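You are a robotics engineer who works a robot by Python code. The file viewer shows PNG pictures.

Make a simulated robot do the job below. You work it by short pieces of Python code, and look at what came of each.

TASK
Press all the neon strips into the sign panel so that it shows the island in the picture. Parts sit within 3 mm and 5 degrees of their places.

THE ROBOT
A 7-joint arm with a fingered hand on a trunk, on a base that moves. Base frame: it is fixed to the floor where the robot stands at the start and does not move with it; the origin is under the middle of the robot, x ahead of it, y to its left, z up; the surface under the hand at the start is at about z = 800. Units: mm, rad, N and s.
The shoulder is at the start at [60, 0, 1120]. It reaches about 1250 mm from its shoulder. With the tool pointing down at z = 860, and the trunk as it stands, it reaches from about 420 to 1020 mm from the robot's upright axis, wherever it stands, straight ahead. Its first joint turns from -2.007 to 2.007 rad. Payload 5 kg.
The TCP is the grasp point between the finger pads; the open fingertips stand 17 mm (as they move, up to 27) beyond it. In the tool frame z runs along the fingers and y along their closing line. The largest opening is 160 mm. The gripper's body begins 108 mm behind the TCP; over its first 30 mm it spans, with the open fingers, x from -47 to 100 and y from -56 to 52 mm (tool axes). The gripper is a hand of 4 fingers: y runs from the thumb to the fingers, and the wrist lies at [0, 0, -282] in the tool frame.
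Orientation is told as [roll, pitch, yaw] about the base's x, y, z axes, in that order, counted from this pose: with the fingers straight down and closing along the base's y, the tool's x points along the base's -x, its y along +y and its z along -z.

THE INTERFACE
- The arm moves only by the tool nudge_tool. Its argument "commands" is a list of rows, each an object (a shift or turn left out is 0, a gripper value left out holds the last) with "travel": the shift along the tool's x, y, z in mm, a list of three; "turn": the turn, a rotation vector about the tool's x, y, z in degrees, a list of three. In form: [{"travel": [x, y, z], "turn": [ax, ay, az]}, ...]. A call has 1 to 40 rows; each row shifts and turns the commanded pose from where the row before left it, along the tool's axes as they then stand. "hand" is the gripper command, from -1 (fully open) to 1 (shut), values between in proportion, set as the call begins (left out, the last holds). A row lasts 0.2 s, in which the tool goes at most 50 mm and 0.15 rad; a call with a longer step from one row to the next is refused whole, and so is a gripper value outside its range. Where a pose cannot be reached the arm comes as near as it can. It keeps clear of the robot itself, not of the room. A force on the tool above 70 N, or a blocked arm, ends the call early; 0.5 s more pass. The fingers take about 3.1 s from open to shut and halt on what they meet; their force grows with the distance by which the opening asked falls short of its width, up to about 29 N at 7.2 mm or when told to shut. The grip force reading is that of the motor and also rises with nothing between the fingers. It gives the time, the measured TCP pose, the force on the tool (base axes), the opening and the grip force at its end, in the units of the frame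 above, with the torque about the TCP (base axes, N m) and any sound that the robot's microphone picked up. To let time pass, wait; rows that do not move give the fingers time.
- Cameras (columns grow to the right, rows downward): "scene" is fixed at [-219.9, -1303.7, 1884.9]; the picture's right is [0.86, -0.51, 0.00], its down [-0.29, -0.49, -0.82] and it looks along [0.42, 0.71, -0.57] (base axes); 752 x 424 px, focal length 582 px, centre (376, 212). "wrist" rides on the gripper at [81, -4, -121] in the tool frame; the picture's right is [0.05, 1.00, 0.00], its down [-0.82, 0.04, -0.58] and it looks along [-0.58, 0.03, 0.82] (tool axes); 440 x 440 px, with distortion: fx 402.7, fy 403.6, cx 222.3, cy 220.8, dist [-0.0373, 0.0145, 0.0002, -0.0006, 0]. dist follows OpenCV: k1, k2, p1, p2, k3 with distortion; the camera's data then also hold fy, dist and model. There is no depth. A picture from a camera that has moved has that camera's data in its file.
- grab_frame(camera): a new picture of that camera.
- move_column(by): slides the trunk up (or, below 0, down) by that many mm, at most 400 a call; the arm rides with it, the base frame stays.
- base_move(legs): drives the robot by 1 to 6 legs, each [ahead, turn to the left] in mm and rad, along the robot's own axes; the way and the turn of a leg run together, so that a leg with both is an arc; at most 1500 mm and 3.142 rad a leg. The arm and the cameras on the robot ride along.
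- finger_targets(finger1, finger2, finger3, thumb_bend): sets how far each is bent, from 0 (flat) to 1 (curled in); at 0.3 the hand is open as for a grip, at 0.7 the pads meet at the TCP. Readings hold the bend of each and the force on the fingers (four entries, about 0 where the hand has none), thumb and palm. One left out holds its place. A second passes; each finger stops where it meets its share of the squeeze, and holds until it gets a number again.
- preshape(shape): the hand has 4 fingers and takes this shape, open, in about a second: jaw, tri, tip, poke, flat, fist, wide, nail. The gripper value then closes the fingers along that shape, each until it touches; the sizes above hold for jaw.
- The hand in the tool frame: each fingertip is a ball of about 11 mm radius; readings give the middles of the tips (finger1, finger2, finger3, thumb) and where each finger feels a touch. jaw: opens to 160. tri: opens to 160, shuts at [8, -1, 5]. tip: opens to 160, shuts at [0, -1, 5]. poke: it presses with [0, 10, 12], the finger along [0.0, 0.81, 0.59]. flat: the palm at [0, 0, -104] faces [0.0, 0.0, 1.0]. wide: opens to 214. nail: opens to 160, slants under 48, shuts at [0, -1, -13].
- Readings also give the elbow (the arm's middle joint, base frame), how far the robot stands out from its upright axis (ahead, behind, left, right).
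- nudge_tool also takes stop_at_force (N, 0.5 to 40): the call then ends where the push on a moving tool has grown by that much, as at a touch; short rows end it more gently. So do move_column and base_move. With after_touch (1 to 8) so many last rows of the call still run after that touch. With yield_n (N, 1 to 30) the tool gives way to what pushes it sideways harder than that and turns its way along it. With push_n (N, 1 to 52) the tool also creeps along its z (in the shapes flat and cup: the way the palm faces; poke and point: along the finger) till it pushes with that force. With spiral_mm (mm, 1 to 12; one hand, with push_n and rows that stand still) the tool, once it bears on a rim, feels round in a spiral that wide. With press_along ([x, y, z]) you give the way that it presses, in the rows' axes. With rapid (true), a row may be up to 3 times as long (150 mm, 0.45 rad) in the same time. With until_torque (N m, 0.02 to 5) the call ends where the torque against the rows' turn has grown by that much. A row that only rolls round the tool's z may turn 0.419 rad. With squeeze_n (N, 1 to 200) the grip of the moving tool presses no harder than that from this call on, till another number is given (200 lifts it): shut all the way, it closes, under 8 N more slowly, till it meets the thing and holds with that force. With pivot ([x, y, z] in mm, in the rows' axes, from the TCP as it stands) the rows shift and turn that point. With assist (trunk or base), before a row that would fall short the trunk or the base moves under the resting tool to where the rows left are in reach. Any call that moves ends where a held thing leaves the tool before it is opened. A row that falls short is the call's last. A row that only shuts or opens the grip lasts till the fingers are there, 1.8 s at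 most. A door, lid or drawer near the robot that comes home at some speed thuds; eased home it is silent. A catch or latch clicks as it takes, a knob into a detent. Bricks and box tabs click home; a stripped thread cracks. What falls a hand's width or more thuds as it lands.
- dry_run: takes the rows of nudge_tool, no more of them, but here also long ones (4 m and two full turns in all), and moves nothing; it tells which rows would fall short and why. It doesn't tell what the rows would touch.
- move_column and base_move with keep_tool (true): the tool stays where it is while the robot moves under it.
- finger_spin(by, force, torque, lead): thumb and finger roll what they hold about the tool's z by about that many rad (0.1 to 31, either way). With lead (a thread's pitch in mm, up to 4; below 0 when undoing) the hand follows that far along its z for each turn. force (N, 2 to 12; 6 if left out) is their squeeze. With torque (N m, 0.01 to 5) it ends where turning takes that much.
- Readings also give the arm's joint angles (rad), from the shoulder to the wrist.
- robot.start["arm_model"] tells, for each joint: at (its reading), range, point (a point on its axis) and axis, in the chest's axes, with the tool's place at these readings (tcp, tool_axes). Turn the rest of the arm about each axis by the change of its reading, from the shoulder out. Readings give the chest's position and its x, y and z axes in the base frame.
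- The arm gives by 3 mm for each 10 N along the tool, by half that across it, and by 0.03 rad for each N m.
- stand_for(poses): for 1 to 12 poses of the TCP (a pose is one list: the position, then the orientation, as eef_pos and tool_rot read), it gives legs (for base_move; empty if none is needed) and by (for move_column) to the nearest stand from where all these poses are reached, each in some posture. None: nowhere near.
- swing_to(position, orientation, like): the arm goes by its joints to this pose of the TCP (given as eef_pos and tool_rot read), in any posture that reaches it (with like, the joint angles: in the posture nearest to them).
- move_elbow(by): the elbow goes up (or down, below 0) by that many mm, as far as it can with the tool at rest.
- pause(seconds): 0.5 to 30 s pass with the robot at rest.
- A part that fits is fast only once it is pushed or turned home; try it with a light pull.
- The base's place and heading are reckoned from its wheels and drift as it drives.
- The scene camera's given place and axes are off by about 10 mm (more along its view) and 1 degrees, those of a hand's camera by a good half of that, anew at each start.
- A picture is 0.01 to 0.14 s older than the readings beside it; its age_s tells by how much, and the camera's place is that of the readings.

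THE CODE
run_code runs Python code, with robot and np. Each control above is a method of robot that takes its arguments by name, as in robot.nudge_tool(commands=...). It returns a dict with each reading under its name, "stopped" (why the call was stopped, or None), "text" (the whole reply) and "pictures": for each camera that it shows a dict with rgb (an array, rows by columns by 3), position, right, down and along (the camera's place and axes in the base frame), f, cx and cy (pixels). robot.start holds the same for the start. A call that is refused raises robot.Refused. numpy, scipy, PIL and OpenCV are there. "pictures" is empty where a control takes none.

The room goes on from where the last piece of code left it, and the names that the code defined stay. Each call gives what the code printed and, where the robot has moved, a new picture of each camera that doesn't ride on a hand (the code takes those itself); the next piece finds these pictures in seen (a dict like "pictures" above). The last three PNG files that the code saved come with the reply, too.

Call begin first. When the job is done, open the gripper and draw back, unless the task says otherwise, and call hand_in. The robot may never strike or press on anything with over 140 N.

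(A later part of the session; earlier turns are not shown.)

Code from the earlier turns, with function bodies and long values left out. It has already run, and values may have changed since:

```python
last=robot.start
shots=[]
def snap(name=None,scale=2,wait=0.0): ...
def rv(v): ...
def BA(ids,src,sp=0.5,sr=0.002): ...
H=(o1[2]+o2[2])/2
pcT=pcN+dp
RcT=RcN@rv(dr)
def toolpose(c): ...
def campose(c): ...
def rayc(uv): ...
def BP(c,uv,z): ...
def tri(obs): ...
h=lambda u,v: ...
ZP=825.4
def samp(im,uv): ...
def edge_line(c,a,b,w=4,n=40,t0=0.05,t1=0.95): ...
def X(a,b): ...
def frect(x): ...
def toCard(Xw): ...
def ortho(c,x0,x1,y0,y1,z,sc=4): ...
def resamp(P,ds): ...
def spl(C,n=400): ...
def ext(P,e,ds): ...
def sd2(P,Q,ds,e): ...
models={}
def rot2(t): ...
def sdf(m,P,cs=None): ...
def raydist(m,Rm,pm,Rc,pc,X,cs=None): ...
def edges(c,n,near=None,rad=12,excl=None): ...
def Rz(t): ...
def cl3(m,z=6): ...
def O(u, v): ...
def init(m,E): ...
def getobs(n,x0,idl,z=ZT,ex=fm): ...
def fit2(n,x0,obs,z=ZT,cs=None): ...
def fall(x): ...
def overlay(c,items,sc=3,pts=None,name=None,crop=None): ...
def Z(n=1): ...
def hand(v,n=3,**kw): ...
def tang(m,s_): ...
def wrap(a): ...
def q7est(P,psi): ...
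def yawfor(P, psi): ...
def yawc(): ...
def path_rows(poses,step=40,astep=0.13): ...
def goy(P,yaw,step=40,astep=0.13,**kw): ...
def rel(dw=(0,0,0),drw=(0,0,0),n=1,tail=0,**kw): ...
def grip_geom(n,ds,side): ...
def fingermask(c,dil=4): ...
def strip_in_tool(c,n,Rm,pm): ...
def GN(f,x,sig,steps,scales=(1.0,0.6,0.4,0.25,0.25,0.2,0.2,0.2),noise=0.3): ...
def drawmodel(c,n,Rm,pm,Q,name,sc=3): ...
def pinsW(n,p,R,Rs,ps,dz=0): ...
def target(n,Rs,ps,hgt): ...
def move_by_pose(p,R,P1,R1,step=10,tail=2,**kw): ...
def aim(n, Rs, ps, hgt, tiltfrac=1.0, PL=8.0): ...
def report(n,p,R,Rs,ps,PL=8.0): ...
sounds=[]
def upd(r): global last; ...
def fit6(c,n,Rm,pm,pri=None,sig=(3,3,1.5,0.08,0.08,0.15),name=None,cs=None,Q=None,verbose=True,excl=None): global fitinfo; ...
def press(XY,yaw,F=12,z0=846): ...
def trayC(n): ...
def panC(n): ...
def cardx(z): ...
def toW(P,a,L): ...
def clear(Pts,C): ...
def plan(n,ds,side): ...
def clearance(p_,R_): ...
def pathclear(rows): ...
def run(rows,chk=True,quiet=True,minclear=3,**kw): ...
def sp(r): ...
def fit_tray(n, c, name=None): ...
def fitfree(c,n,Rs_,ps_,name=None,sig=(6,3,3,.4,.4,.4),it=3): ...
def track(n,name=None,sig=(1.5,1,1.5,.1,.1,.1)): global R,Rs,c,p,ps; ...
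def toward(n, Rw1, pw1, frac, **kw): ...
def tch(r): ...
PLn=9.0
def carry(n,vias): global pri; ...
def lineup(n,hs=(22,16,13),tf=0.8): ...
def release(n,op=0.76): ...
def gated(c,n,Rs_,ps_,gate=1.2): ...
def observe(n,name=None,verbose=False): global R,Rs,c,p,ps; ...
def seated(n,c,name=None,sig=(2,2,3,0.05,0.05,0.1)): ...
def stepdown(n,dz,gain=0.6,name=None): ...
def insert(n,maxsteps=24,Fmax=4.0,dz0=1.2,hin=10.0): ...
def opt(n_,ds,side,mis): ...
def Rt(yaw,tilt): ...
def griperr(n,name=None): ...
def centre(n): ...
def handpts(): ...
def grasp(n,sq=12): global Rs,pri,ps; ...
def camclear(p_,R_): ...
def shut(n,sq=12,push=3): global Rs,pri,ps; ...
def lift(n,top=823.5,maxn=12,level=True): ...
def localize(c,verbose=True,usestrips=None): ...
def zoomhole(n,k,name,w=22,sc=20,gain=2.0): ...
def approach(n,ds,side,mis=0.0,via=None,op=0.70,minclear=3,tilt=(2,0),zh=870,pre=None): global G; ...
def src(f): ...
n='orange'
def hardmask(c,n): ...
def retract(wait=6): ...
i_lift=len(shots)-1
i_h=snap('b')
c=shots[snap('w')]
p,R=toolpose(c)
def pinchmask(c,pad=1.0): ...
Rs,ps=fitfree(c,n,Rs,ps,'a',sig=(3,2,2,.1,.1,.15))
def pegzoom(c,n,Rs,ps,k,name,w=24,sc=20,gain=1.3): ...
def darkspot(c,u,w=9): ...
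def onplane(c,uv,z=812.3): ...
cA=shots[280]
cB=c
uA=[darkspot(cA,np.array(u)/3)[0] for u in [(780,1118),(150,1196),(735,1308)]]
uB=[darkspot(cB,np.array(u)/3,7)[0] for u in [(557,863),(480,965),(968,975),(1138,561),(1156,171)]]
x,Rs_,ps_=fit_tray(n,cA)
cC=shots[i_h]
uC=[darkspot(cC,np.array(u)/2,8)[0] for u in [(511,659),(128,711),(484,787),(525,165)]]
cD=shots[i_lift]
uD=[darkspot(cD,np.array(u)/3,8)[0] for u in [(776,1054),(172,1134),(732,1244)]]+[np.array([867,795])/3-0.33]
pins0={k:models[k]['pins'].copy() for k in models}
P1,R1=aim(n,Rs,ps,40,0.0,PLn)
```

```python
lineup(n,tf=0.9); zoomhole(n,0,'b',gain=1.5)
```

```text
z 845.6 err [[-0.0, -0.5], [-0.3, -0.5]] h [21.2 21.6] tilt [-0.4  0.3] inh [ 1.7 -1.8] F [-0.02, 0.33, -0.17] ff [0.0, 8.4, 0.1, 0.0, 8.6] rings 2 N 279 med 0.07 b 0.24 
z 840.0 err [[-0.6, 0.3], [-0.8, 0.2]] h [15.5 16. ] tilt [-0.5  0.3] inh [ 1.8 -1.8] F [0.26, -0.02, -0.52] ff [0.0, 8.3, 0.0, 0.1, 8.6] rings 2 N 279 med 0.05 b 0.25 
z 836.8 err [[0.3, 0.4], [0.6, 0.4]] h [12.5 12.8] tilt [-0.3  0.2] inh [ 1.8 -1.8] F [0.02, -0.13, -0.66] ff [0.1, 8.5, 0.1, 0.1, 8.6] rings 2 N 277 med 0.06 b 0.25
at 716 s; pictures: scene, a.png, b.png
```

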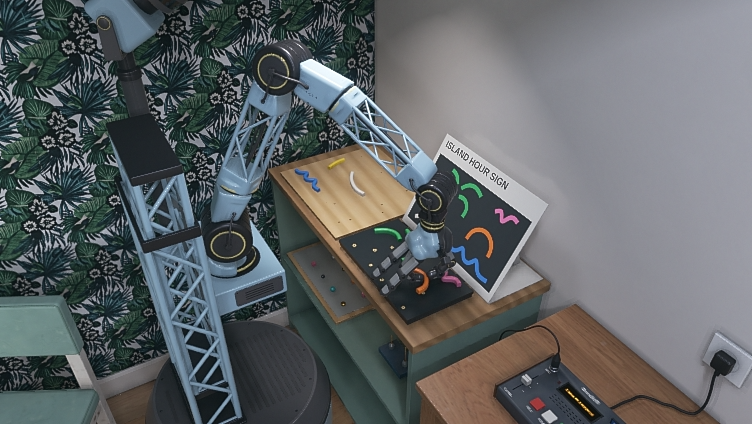

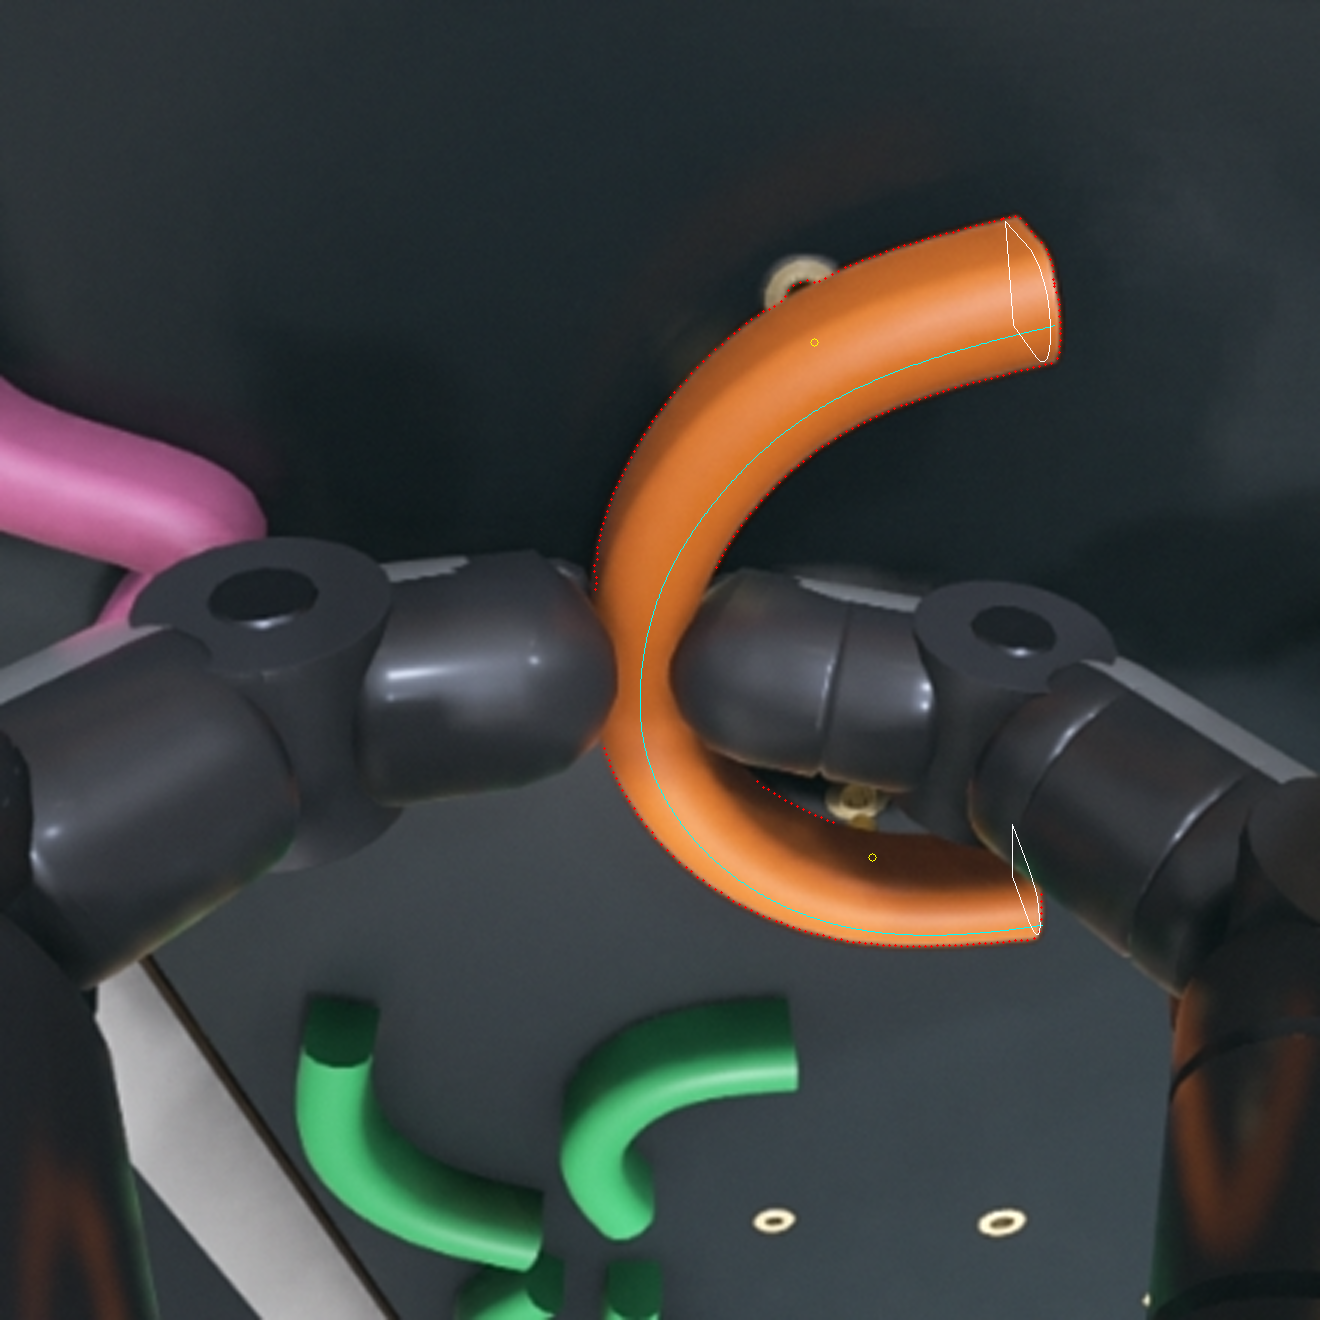

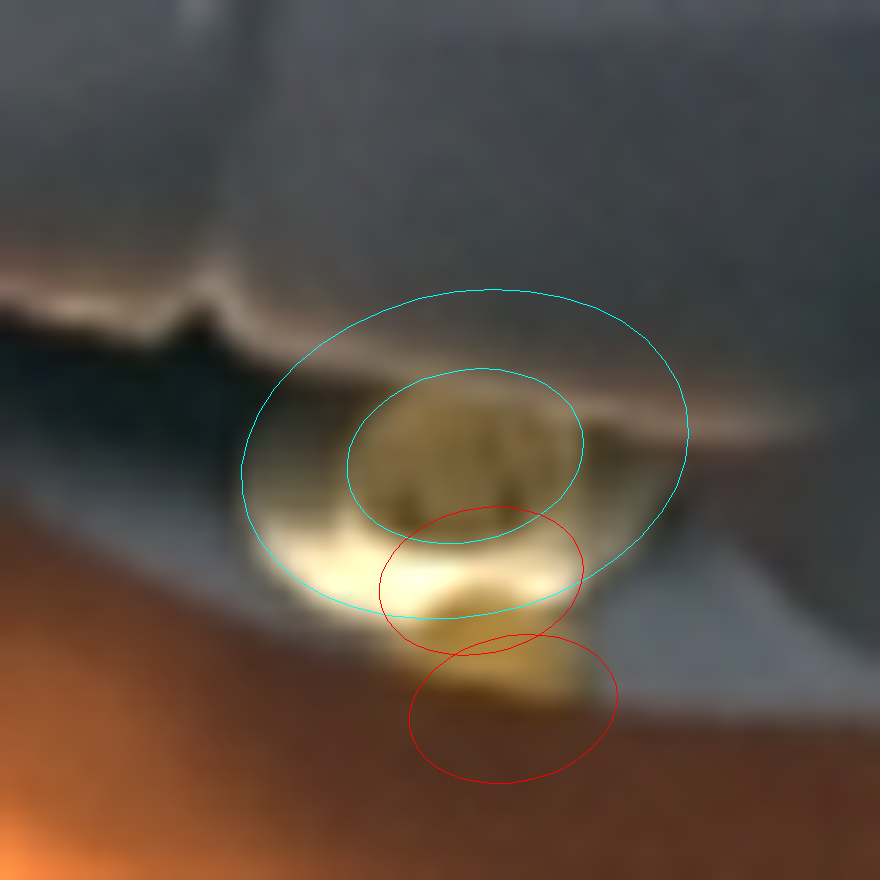

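```python
insert(n,maxsteps=26,hin=9.2)
```

```text
z 835.6 err [[0.3, 0.4], [0.7, 0.3]] h [11.3 11.6] tilt [-0.2  0.2] inh [ 1.8 -1.7] F [-0.2, -0.22, -0.49] ff [0.0, 8.3, 0.1, 0.0, 8.4] rings 2 N 272 med 0.06 b 0.27 
z 835.6 err [[0.3, 0.4], [0.7, 0.3]] h [11.3 11.6] tilt [-0.2  0.2] inh [ 1.8 -1.7] F [-0.06, 0.24, -0.31] ff [0.1, 8.3, 0.0, 0.0, 8.5] rings 2 N 272 med 0.05 b 0.27 
z 835.6 err [[0.3, 0.4], [0.7, 0.4]] h [11.3 11.6] tilt [-0.3  0.2] inh [ 1.8 -1.7] F [0.02, -0.14, -0.44] ff [0.0, 8.4, 0.1, 0.0, 8.5] rings 2 N 273 med 0.06 b 0.27 
z 835.5 err [[0.6, 0.5], [0.1, 0.4]] h [11.2 11.6] tilt [-0.2  0.2] inh [ 1.8 -1.8] F [-0.09, 0.19, -0.12] ff [0.0, 8.4, 0.0, 0.1, 8.4] rings 2 N 278 med 0.06 b 0.26 
z 835.5 err [[0.6, 0.5], [0.1, 0.4]] h [11.2 11.5] tilt [-0.2  0.2] inh [ 1.8 -1.8] F [-0.2, 0.03, -0.06] ff [0.1, 8.4, 0.1, 0.1, 8.6] rings 2 N 273 med 0.05 b 0.27 
z 836.1 err [[-0.3, -1.6], [-0.1, -1.6]] h [12.  12.2] tilt [-0.2  0.2] inh [ 1.8 -1.8] F [-0.45, 0.05, -0.22] ff [0.0, 8.4, 0.1, 0.0, 8.5] rings 2 N 272 med 0.06 b 0.26 
z 836.1 err [[-0.3, -1.6], [-0.1, -1.6]] h [11.9 12.2] tilt [-0.2  0.2] inh [ 1.8 -1.8] F [0.22, -0.05, -0.24] ff [0.0, 8.4, 0.0, 0.0, 8.5] rings 2 N 271 med 0.06 b 0.26 
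z 834.7 err [[-0.7, 0.5], [-0.4, 0.4]] h [10.5 10.8] tilt [-0.3  0.2] inh [ 1.8 -1.8] F [-0.17, -0.05, -0.54] ff [0.0, 8.4, 0.1, 0.0, 8.5] rings 2 N 273 med 0.05 b 0.26 
z 835.5 err [[-0.1, 0.3], [-0.5, 0.3]] h [11.2 11.5] tilt [-0.2  0.2] inh [ 1.8 -1.8] F [0.07, -0.07, -0.31] ff [0.1, 8.4, 0.0, 0.0, 8.5] rings 2 N 271 med 0.05 b 0.27 
z 835.4 err [[-0.1, 0.4], [-0.5, 0.3]] h [11.2 11.4] tilt [-0.2  0.2] inh [ 1.8 -1.8] F [0.18, 0.09, -0.26] ff [0.0, 8.5, 0.1, 0.0, 8.5] rings 2 N 272 med 0.05 b 0.27 
z 835.2 err [[0.6, -0.3], [1.0, -0.3]] h [11.  11.2] tilt [-0.2  0.2] inh [ 1.8 -1.8] F [-0.15, 0.08, -0.31] ff [0.0, 8.4, 0.0, 0.1, 8.4] rings 2 N 272 med 0.05 b 0.27 
z 834.9 err [[-0.4, 0.5], [-0.2, 0.4]] h [10.7 10.9] tilt [-0.2  0.2] inh [ 1.8 -1.7] F [0.02, -0.38, -0.22] ff [0.0, 8.3, 0.1, 0.0, 8.4] rings 2 N 274 med 0.06 b 0.27 
z 834.9 err [[-0.4, 0.5], [-0.2, 0.4]] h [10.7 10.9] tilt [-0.2  0.2] inh [ 1.8 -1.7] F [0.21, 0.13, -0.12] ff [0.0, 8.3, 0.1, 0.0, 8.5] rings 2 N 272 med 0.06 b 0.27 
z 834.9 err [[1.0, -0.3], [0.6, -0.3]] h [10.7 10.9] tilt [-0.2  0.2] inh [ 1.8 -1.8] F [-0.2, -0.37, -0.31] ff [0.1, 8.3, 0.1, 0.0, 8.6] rings 2 N 275 med 0.05 b 0.26 
z 834.5 err [[0.0, 0.5], [-0.5, 0.5]] h [10.2 10.5] tilt [-0.2  0.2] inh [ 1.8 -1.7] F [-0.02, -0.02, -0.35] ff [0.0, 8.4, 0.0, 0.0, 8.5] rings 2 N 274 med 0.05 b 0.27 
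z 835.2 err [[-0.2, 0.1], [-0.1, 0.1]] h [10.9 11.1] tilt [-0.2  0.1] inh [ 1.8 -1.7] F [-0.05, 0.05, -0.24] ff [0.1, 8.4, 0.0, 0.0, 8.5] rings 2 N 273 med 0.06 b 0.26 
z 833.9 err [[-0.4, -1.1], [-0.0, -1.2]] h [ 9.7 10. ] tilt [-0.2  0.2] inh [ 1.8 -1.9] F [0.18, -0.03, -0.6] ff [0.0, 8.4, 0.0, 0.0, 8.5] rings 2 N 276 med 0.05 b 0.26 
z 833.7 err [[0.0, -0.1], [0.4, -0.2]] h [9.4 9.8] tilt [-0.2  0.3] inh [ 1.7 -1.9] F [0.03, -0.09, 0.0] ff [0.0, 8.3, 0.0, 0.1, 8.5] rings 2 N 276 med 0.05 b 0.25 
z 833.2 err [[0.6, -0.2], [0.2, -0.3]] h [9.  9.2] tilt [-0.2  0.2] inh [ 1.8 -1.8] F [0.02, -0.05, -0.54] ff [0.0, 8.4, 0.0, 0.1, 8.5] rings 2 N 276 med 0.05 b 0.26 
z 833.2 err [[0.6, -0.2], [0.2, -0.3]] h [9.  9.2] tilt [-0.2  0.2] inh [ 1.8 -1.8] F [0.26, -0.08, -0.41] ff [0.0, 8.4, 0.1, 0.0, 8.5] rings 2 N 275 med 0.06 b 0.26 
z 833.2 err [[0.1, -0.7], [0.3, -0.8]] h [8.9 9.2] tilt [-0.2  0.2] inh [ 1.8 -1.8] F [-0.06, 0.25, -0.24] ff [0.0, 8.5, 0.0, 0.1, 8.5] rings 2 N 275 med 0.05 b 0.26 
z 832.5 err [[-0.3, -0.2], [0.0, -0.2]] h [8.2 8.6] tilt [-0.2  0.2] inh [ 1.8 -1.8] F [-0.12, 0.01, -0.08] ff [0.0, 8.4, 0.1, 0.1, 8.5] rings 2 N 277 med 0.05 b 0.25 
z 832.0 err [[-0.2, -0.4], [0.2, -0.4]] h [7.8 8.1] tilt [-0.2  0.2] inh [ 1.8 -1.9] F [0.11, 0.28, -0.37] ff [0.1, 8.4, 0.0, 0.0, 8.5] rings 2 N 275 med 0.05 b 0.25 
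z 831.9 err [[0.1, -0.5], [-0.3, -0.5]] h [7.7 7.9] tilt [-0.2  0.2] inh [ 1.8 -1.8] F [-0.13, -0.08, -0.19] ff [0.1, 8.4, 0.0, 0.0, 8.6] rings 2 N 273 med 0.05 b 0.26 
z 830.1 err [[-0.0, 1.0], [-0.0, 0.9]] h [5.8 6.3] tilt [-0.1  0.3] inh [ 1.9 -1.9] F [-0.14, -0.11, -0.23] ff [0.0, 8.3, 0.0, 0.0, 8.7] rings 2 N 271 med 0.06 b 0.26 
z 829.3 err [[-0.4, 0.6], [-0.1, 0.6]] h [4.8 6.2] tilt [0.9 1. ] inh [ 2.1 -2.6] F [0.34, 0.38, 0.57] ff [0.1, 8.4, 0.0, 0.1, 8.9] rings 2 N 267 med 0.05 b 0.27
at 750 s; pictures: scene, a.png
```

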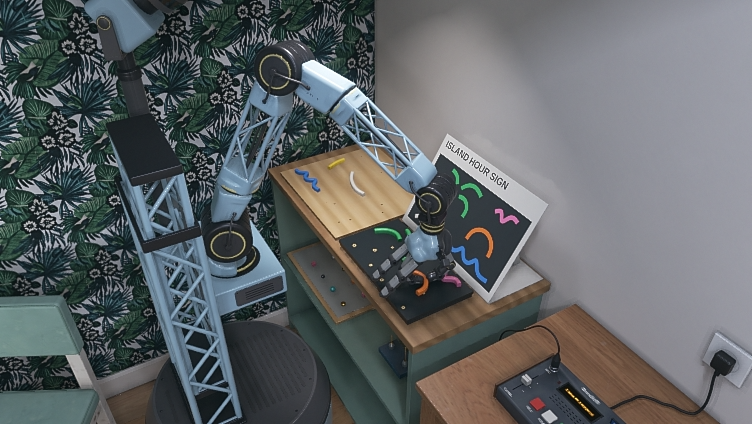

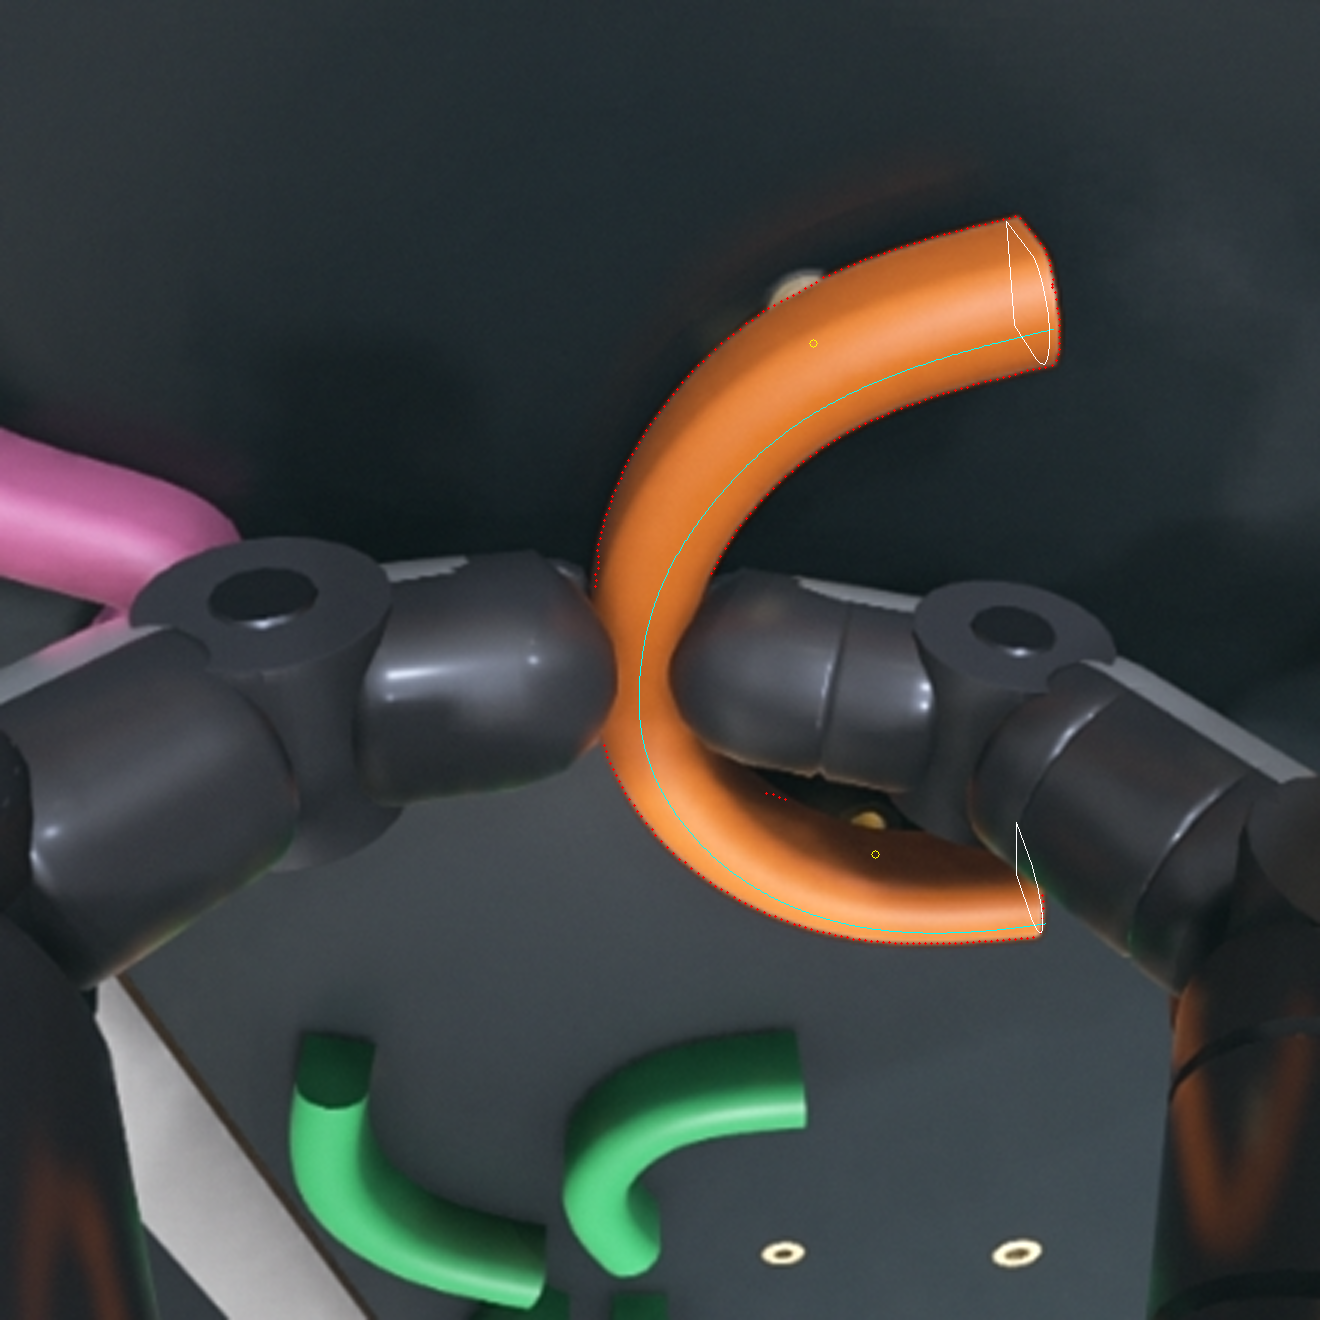

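```python
rel((0.1,-0.4,-0.3),n=2,tail=4); observe(n,'a'); insert(n,maxsteps=3,hin=9.2)
```

```text
z 828.3 err [[-0.4, 0.3], [0.2, 0.3]] h [3.3 5.8] tilt [1.6 1.8] inh [ 2.5 -3.2] F [1.55, 1.92, 1.27] ff [0.0, 8.6, 0.0, 0.0, 9.8] rings 2 N 263 med 0.05 b 0.28 
z 827.9 err [[-0.6, -0.2], [-0.0, -0.2]] h [3.3 5.8] tilt [2.6 1.8] inh [ 2.1 -3.7] F [1.34, 0.83, 1.68] ff [0.0, 9.0, 0.1, 0.0, 9.6] rings 2 N 269 med 0.06 b 0.27 
z 827.0 err [[-0.3, 0.7], [-0.3, 0.7]] h [1.9 4.4] tilt [3.7 1.8] inh [ 2.6 -3.1] F [0.4, 1.08, 2.49] ff [0.1, 9.5, 0.1, 0.0, 10.7] rings 2 N 264 med 0.05 b 0.32 
z 826.6 err [[-0.2, 0.3], [-0.2, 0.4]] h [0.8 4.3] tilt [3.8 2.6] inh [ 3.3 -3.4] F [0.0, 1.38, 4.78] ff [0.1, 9.5, 0.0, 0.0, 13.5] rings 2 N 264 med 0.05 b 0.34
at 755 s; pictures: scene, a.png
```

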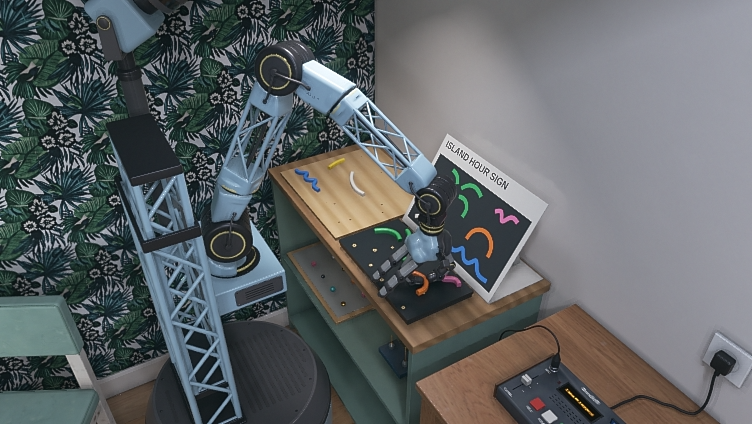

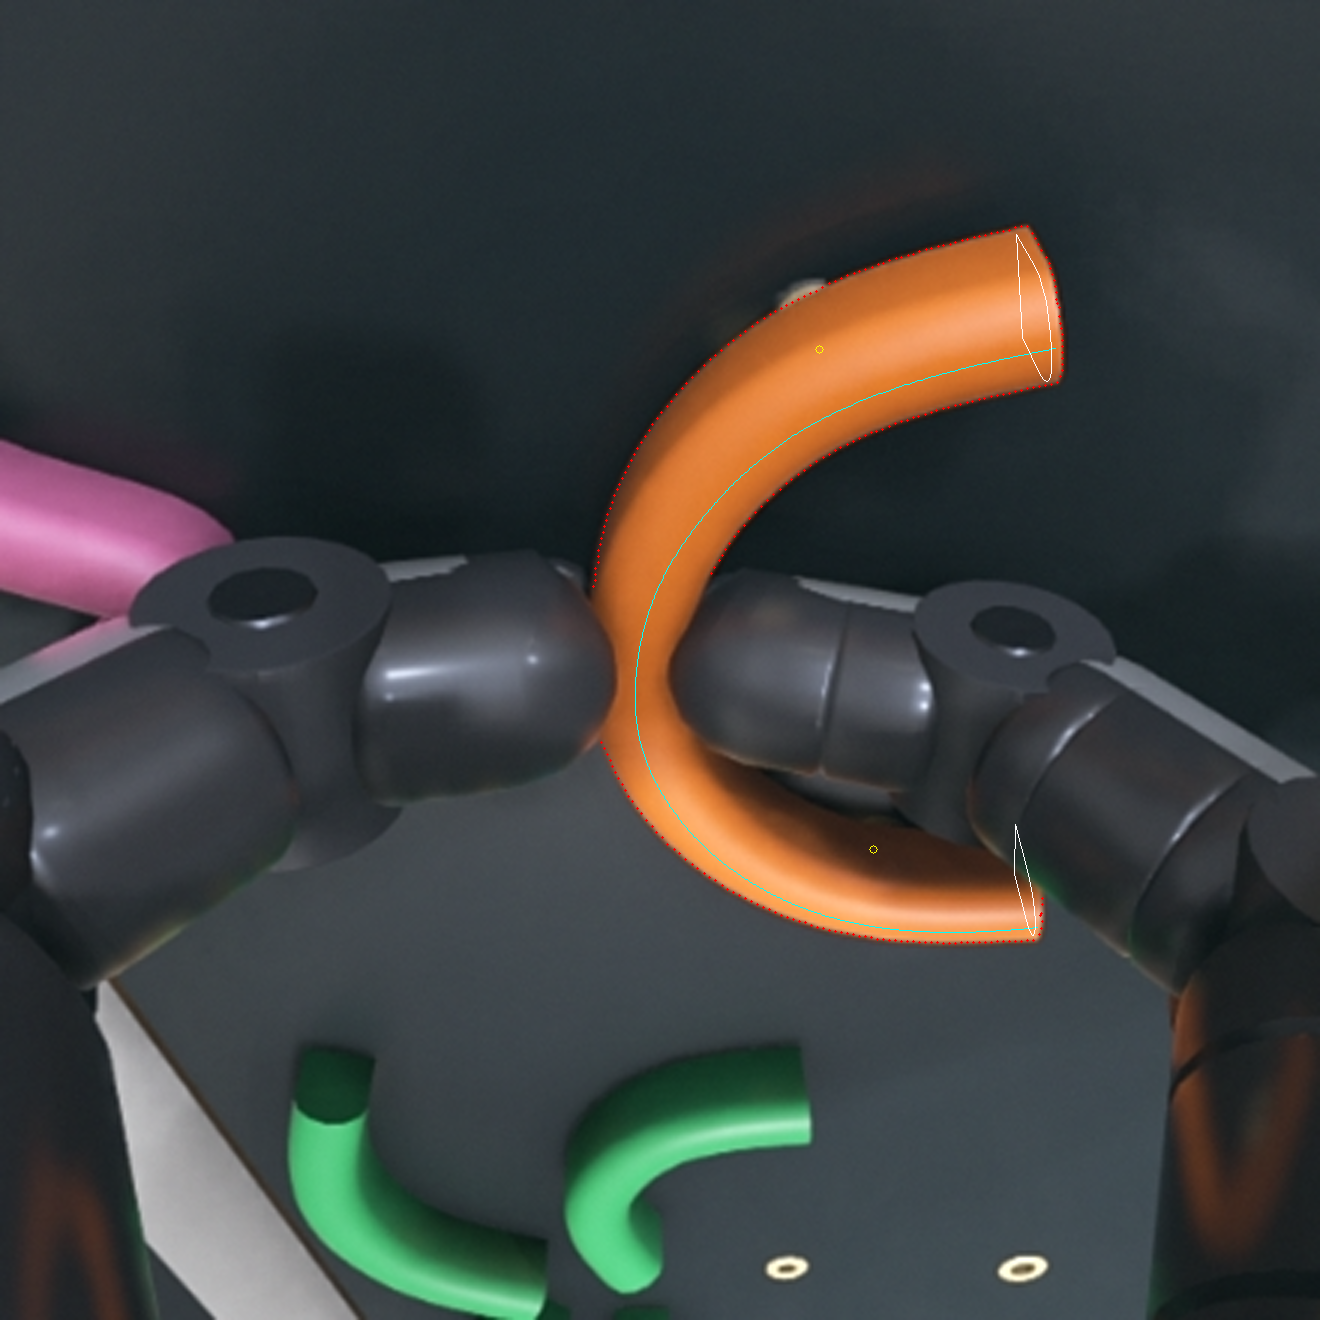

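```python
for k in range(2):
    b=(pinsW(n,p,R,Rs,ps)-H[[6,5]])[:,2]
    toward(n,np.eye(3),np.r_[models[n]['o'],ZP+b.mean()+0.3],0.5,stop_at_force=5); rel(tail=3); observe(n,'a'); print(last['tool_rot'],tch(last))
```

```text
z 825.5 err [[-0.3, 0.5], [0.3, 0.4]] h [-0.2  1.7] tilt [-0.   1.4] inh [ 3.4 -3.4] F [-0.25, 0.72, -0.65] ff [0.0, 8.5, 0.1, 0.0, 7.9] rings 2 N 263 med 0.05 b 0.28 
[0.022, -0.057, 1.345]  [-, [-1.1, 3.8, -6.6], -, [0.2, -8.3, -9.0]]
z 825.4 err [[-0.4, 0.5], [0.2, 0.4]] h [0.3 1.3] tilt [-0.1  0.7] inh [ 3.5 -3.2] F [1.03, 2.31, 0.63] ff [0.0, 8.0, 0.0, 0.0, 9.3] rings 2 N 262 med 0.05 b 0.28 
[0.028, -0.069, 1.344]  [-, [-0.3, 4.4, -7.4], -, [0.7, -8.2, -8.5]]
at 759 s; pictures: scene, a.png
```

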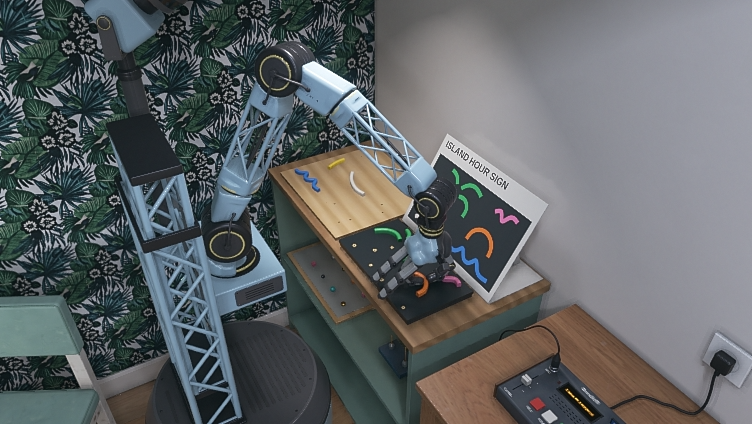

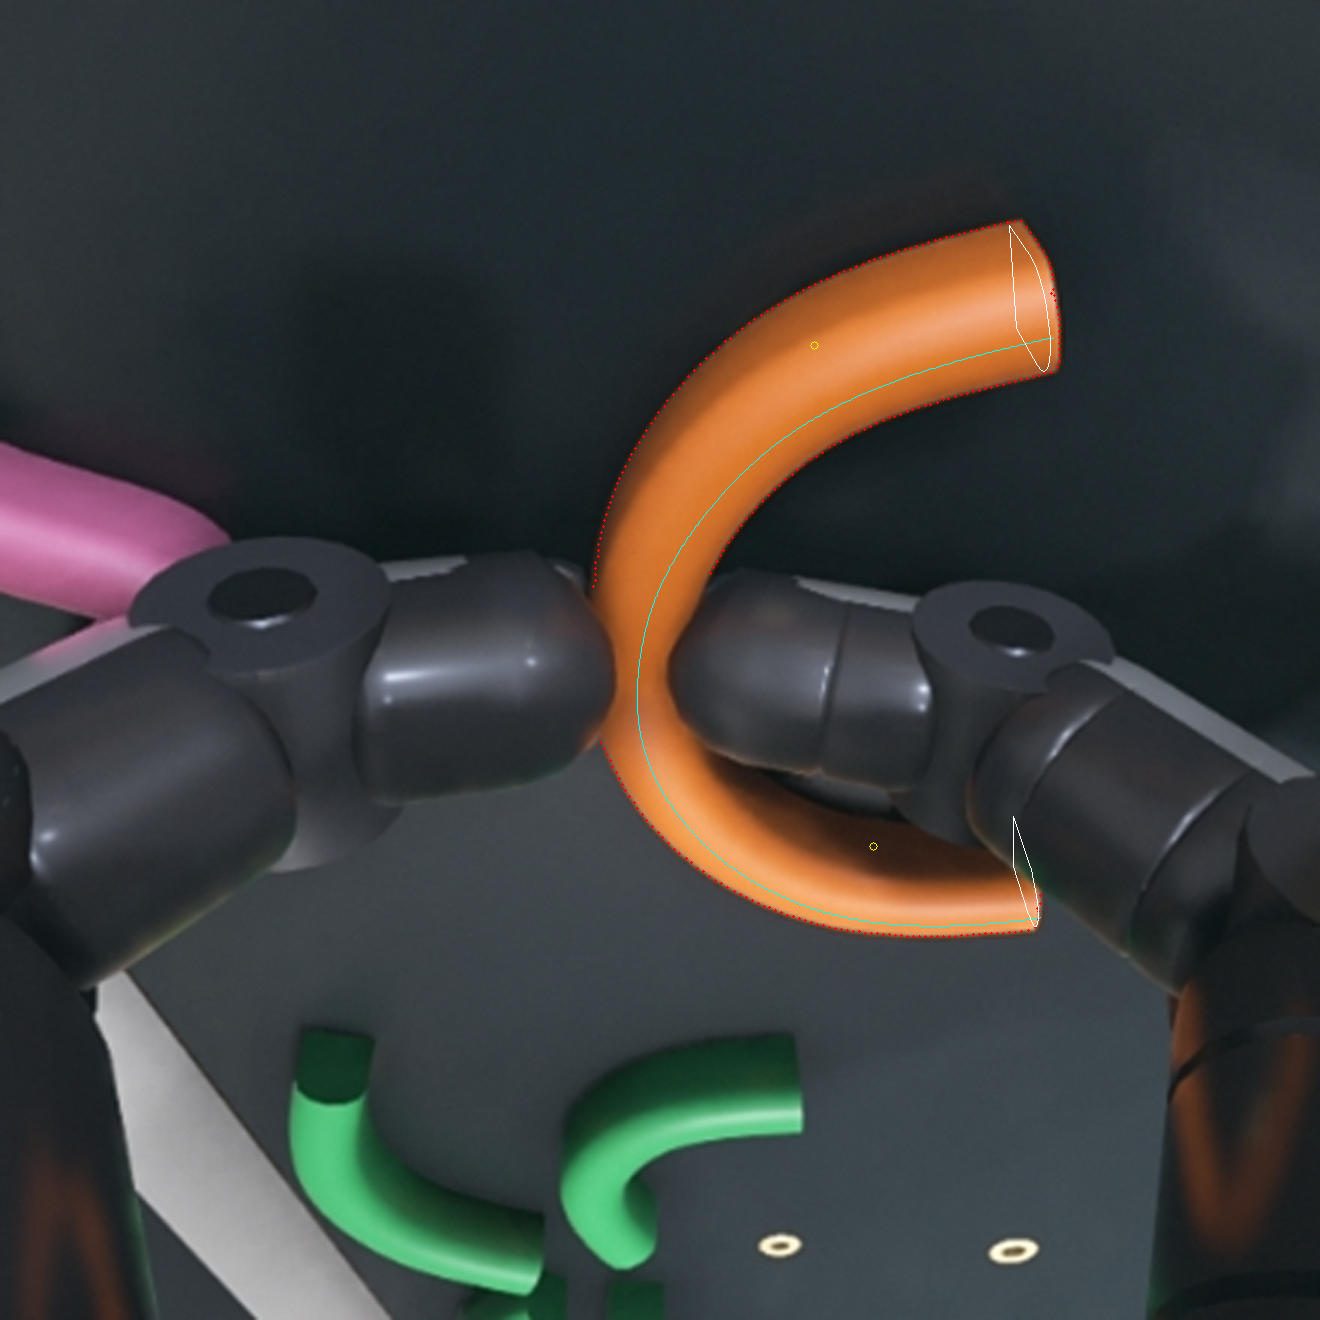

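```python
toward(n,np.eye(3),np.r_[models[n]['o'],ZP-0.2],0.8,stop_at_force=5); rel(tail=3); observe(n,'a'); insert(n,maxsteps=5,hin=9.2); print(sounds[-4:])
```

```text
z 825.5 err [[0.4, 1.2], [0.1, 1.2]] h [-0.3 -0.2] tilt [-0.3  0.1] inh [ 4.7 -2. ] F [-0.16, 1.0, 0.93] ff [0.1, 7.8, 0.0, 0.1, 10.0] rings 2 N 261 med 0.05 b 0.33 
z 825.2 err [[0.2, 1.3], [0.0, 1.2]] h [-0.3 -0.2] tilt [-0.   0.1] inh [ 4.4 -2.2] F [-0.16, 0.95, 2.19] ff [0.0, 8.0, 0.1, 0.1, 11.6] rings 2 N 260 med 0.05 b 0.32 
z 824.7 err [[-0.0, 0.8], [0.1, 0.7]] h [-0.8  0. ] tilt [0.3 0.6] inh [ 4.3 -3.1] F [-0.63, 0.93, 5.12] ff [0.1, 8.0, 0.1, 0.1, 15.0] rings 2 N 260 med 0.04 b 0.29 
force 4.920000000000001
[(339.3, 'heard: snap'), (418.7, 'heard: snap'), (519.4, 'heard: snap'), (642.7, 'heard: snap')]
at 763 s; pictures: scene, a.png
```

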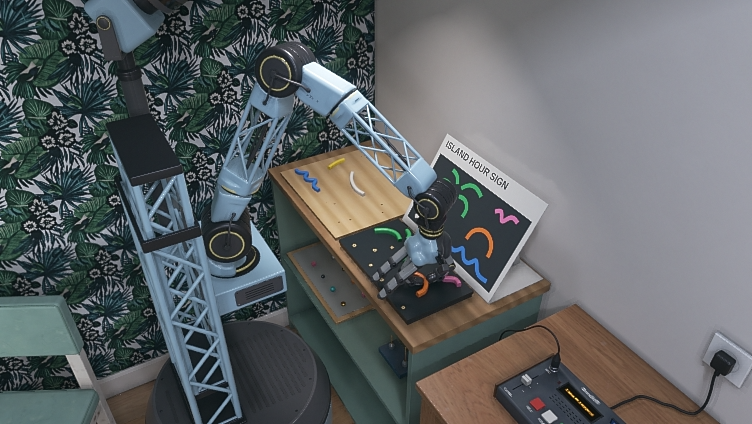

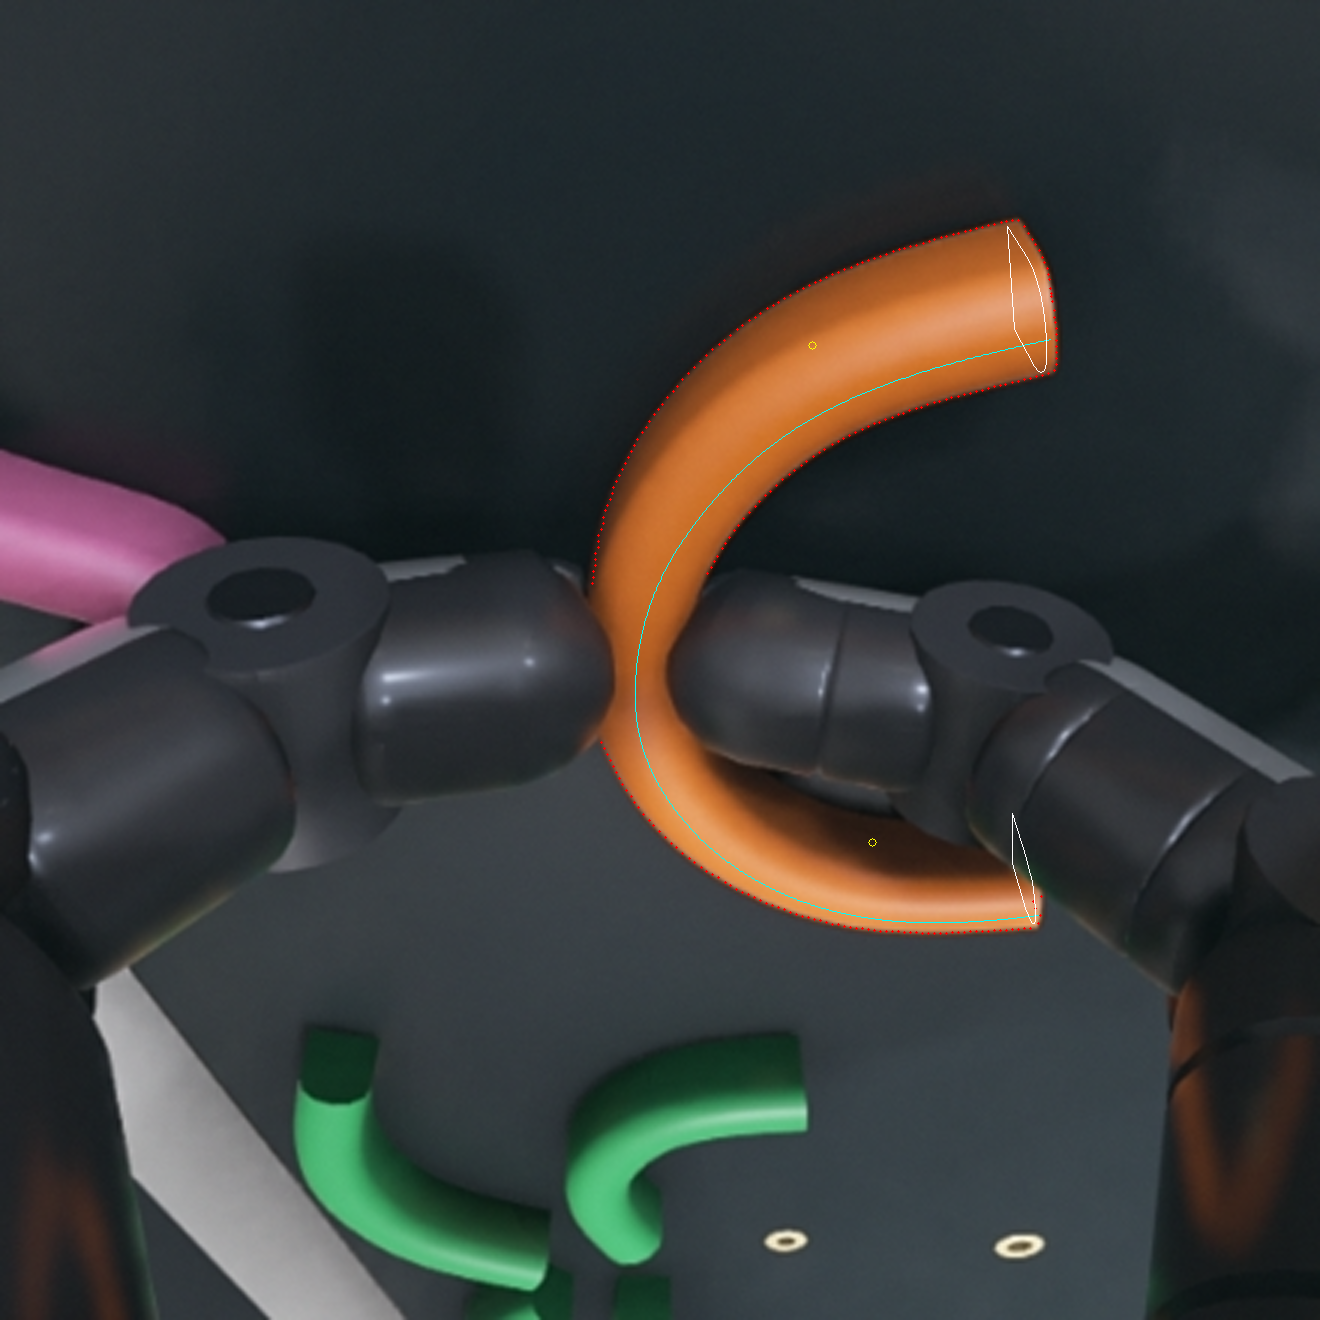

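```python
print(tch(last)); release(n); print(sounds[-2:]); print(last['shape'],last['fingertips'])
for k in (0,1):
    g=models[n]['pins'][k]; C=models[n]['C']; i=np.argmin(np.linalg.norm(C-g,axis=1)); t=C[i+4]-C[i-4]; print(k,g+models[n]['o'],np.degrees(np.arctan2(t[1],t[0])),i*0.25)
```

```text
[-, [-1.8, 3.5, -7.2], -, [0.5, -8.1, -9.3]]
open 20.3 [0.0, 0.0, 0.0, 0.0, 15.2, 0.0] [-6.0, 3.0, 4.21]
t 767.2 pos [461.0, -383.8, 848.5] rot [0.033, -0.079, 1.335] F [0.5, -0.2, 0.5] T [-0.02, -0.02, -0.01] gap 21.3 ff 0.0 stop None
loc [2, 7, 4, 3] [] rms 0.23 d [-1.13  0.36  0.53] [-0.1  0.5 -3.9] b 0.0 p [ 459.74 -384.61  848.83]
orange base - socket [[-0.6, -0.4, 0.1], [1.0, -0.4, 0.8]] tilt [-0.4  0.5] 262
[(519.4, 'heard: snap'), (642.7, 'heard: snap')]
nail [[30.1, 124.2, -15.1], [-0.1, 20.0, -11.3], [-29.6, 124.8, -14.6], [-0.7, -23.1, -14.2]]
0 [ 438.56772861 -336.32284196] -20.9948753378054 21.0
1 [ 438.75021171 -414.88985151] -159.87287605370125 121.0
at 768 s; pictures: scene, c.png
```

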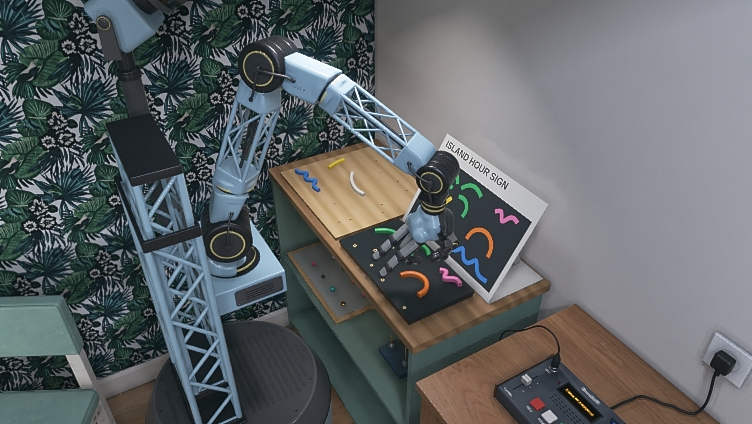

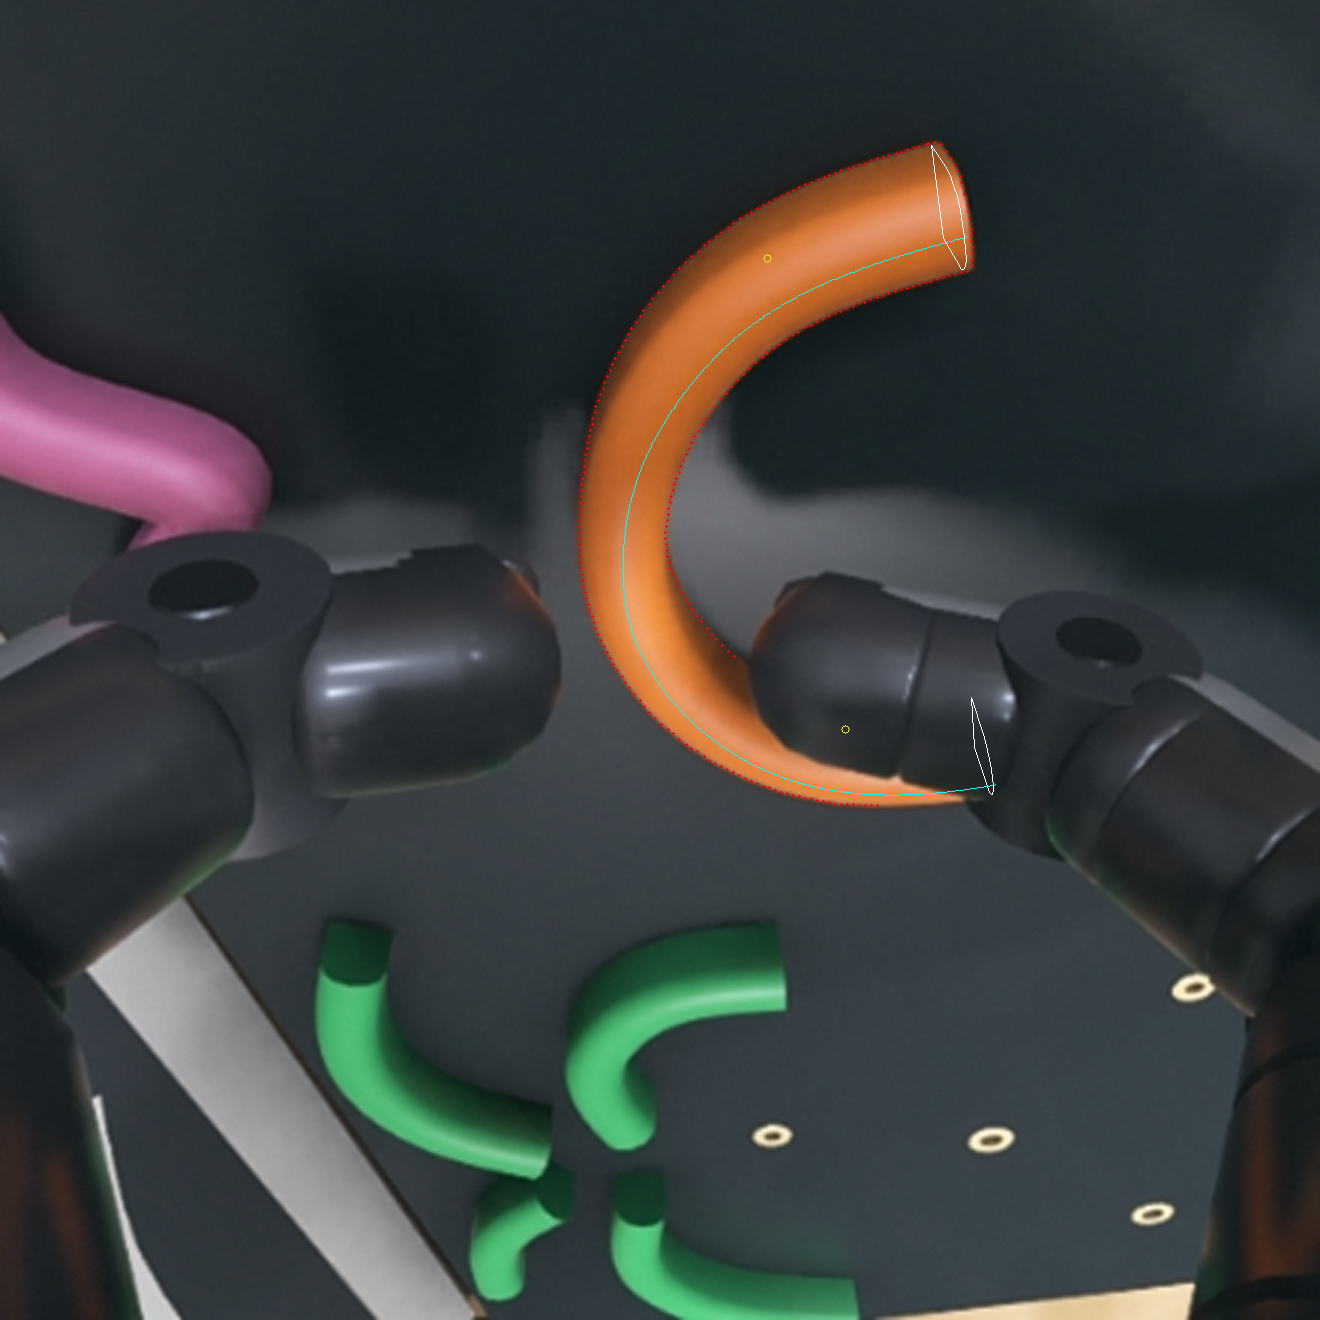

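```python
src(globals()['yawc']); print(yawc())
hand(0.96,n=4); print(last['fingertips'],last['finger_gap'])
goy((439,-414,880),-2.79); 
press(H[5][:2]+[-0.0,0],-2.79,F=10); print(sounds[-2:]); snap('w')
```

```text
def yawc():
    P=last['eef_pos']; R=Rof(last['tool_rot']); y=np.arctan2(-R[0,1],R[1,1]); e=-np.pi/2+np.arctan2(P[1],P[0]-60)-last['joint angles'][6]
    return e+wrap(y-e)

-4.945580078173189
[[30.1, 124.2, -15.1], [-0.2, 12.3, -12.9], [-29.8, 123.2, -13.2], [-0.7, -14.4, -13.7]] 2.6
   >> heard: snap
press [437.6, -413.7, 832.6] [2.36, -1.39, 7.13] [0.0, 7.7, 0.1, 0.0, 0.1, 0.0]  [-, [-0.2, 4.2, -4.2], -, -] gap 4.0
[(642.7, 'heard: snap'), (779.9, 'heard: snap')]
at 781 s; pictures: scene, w.png
```

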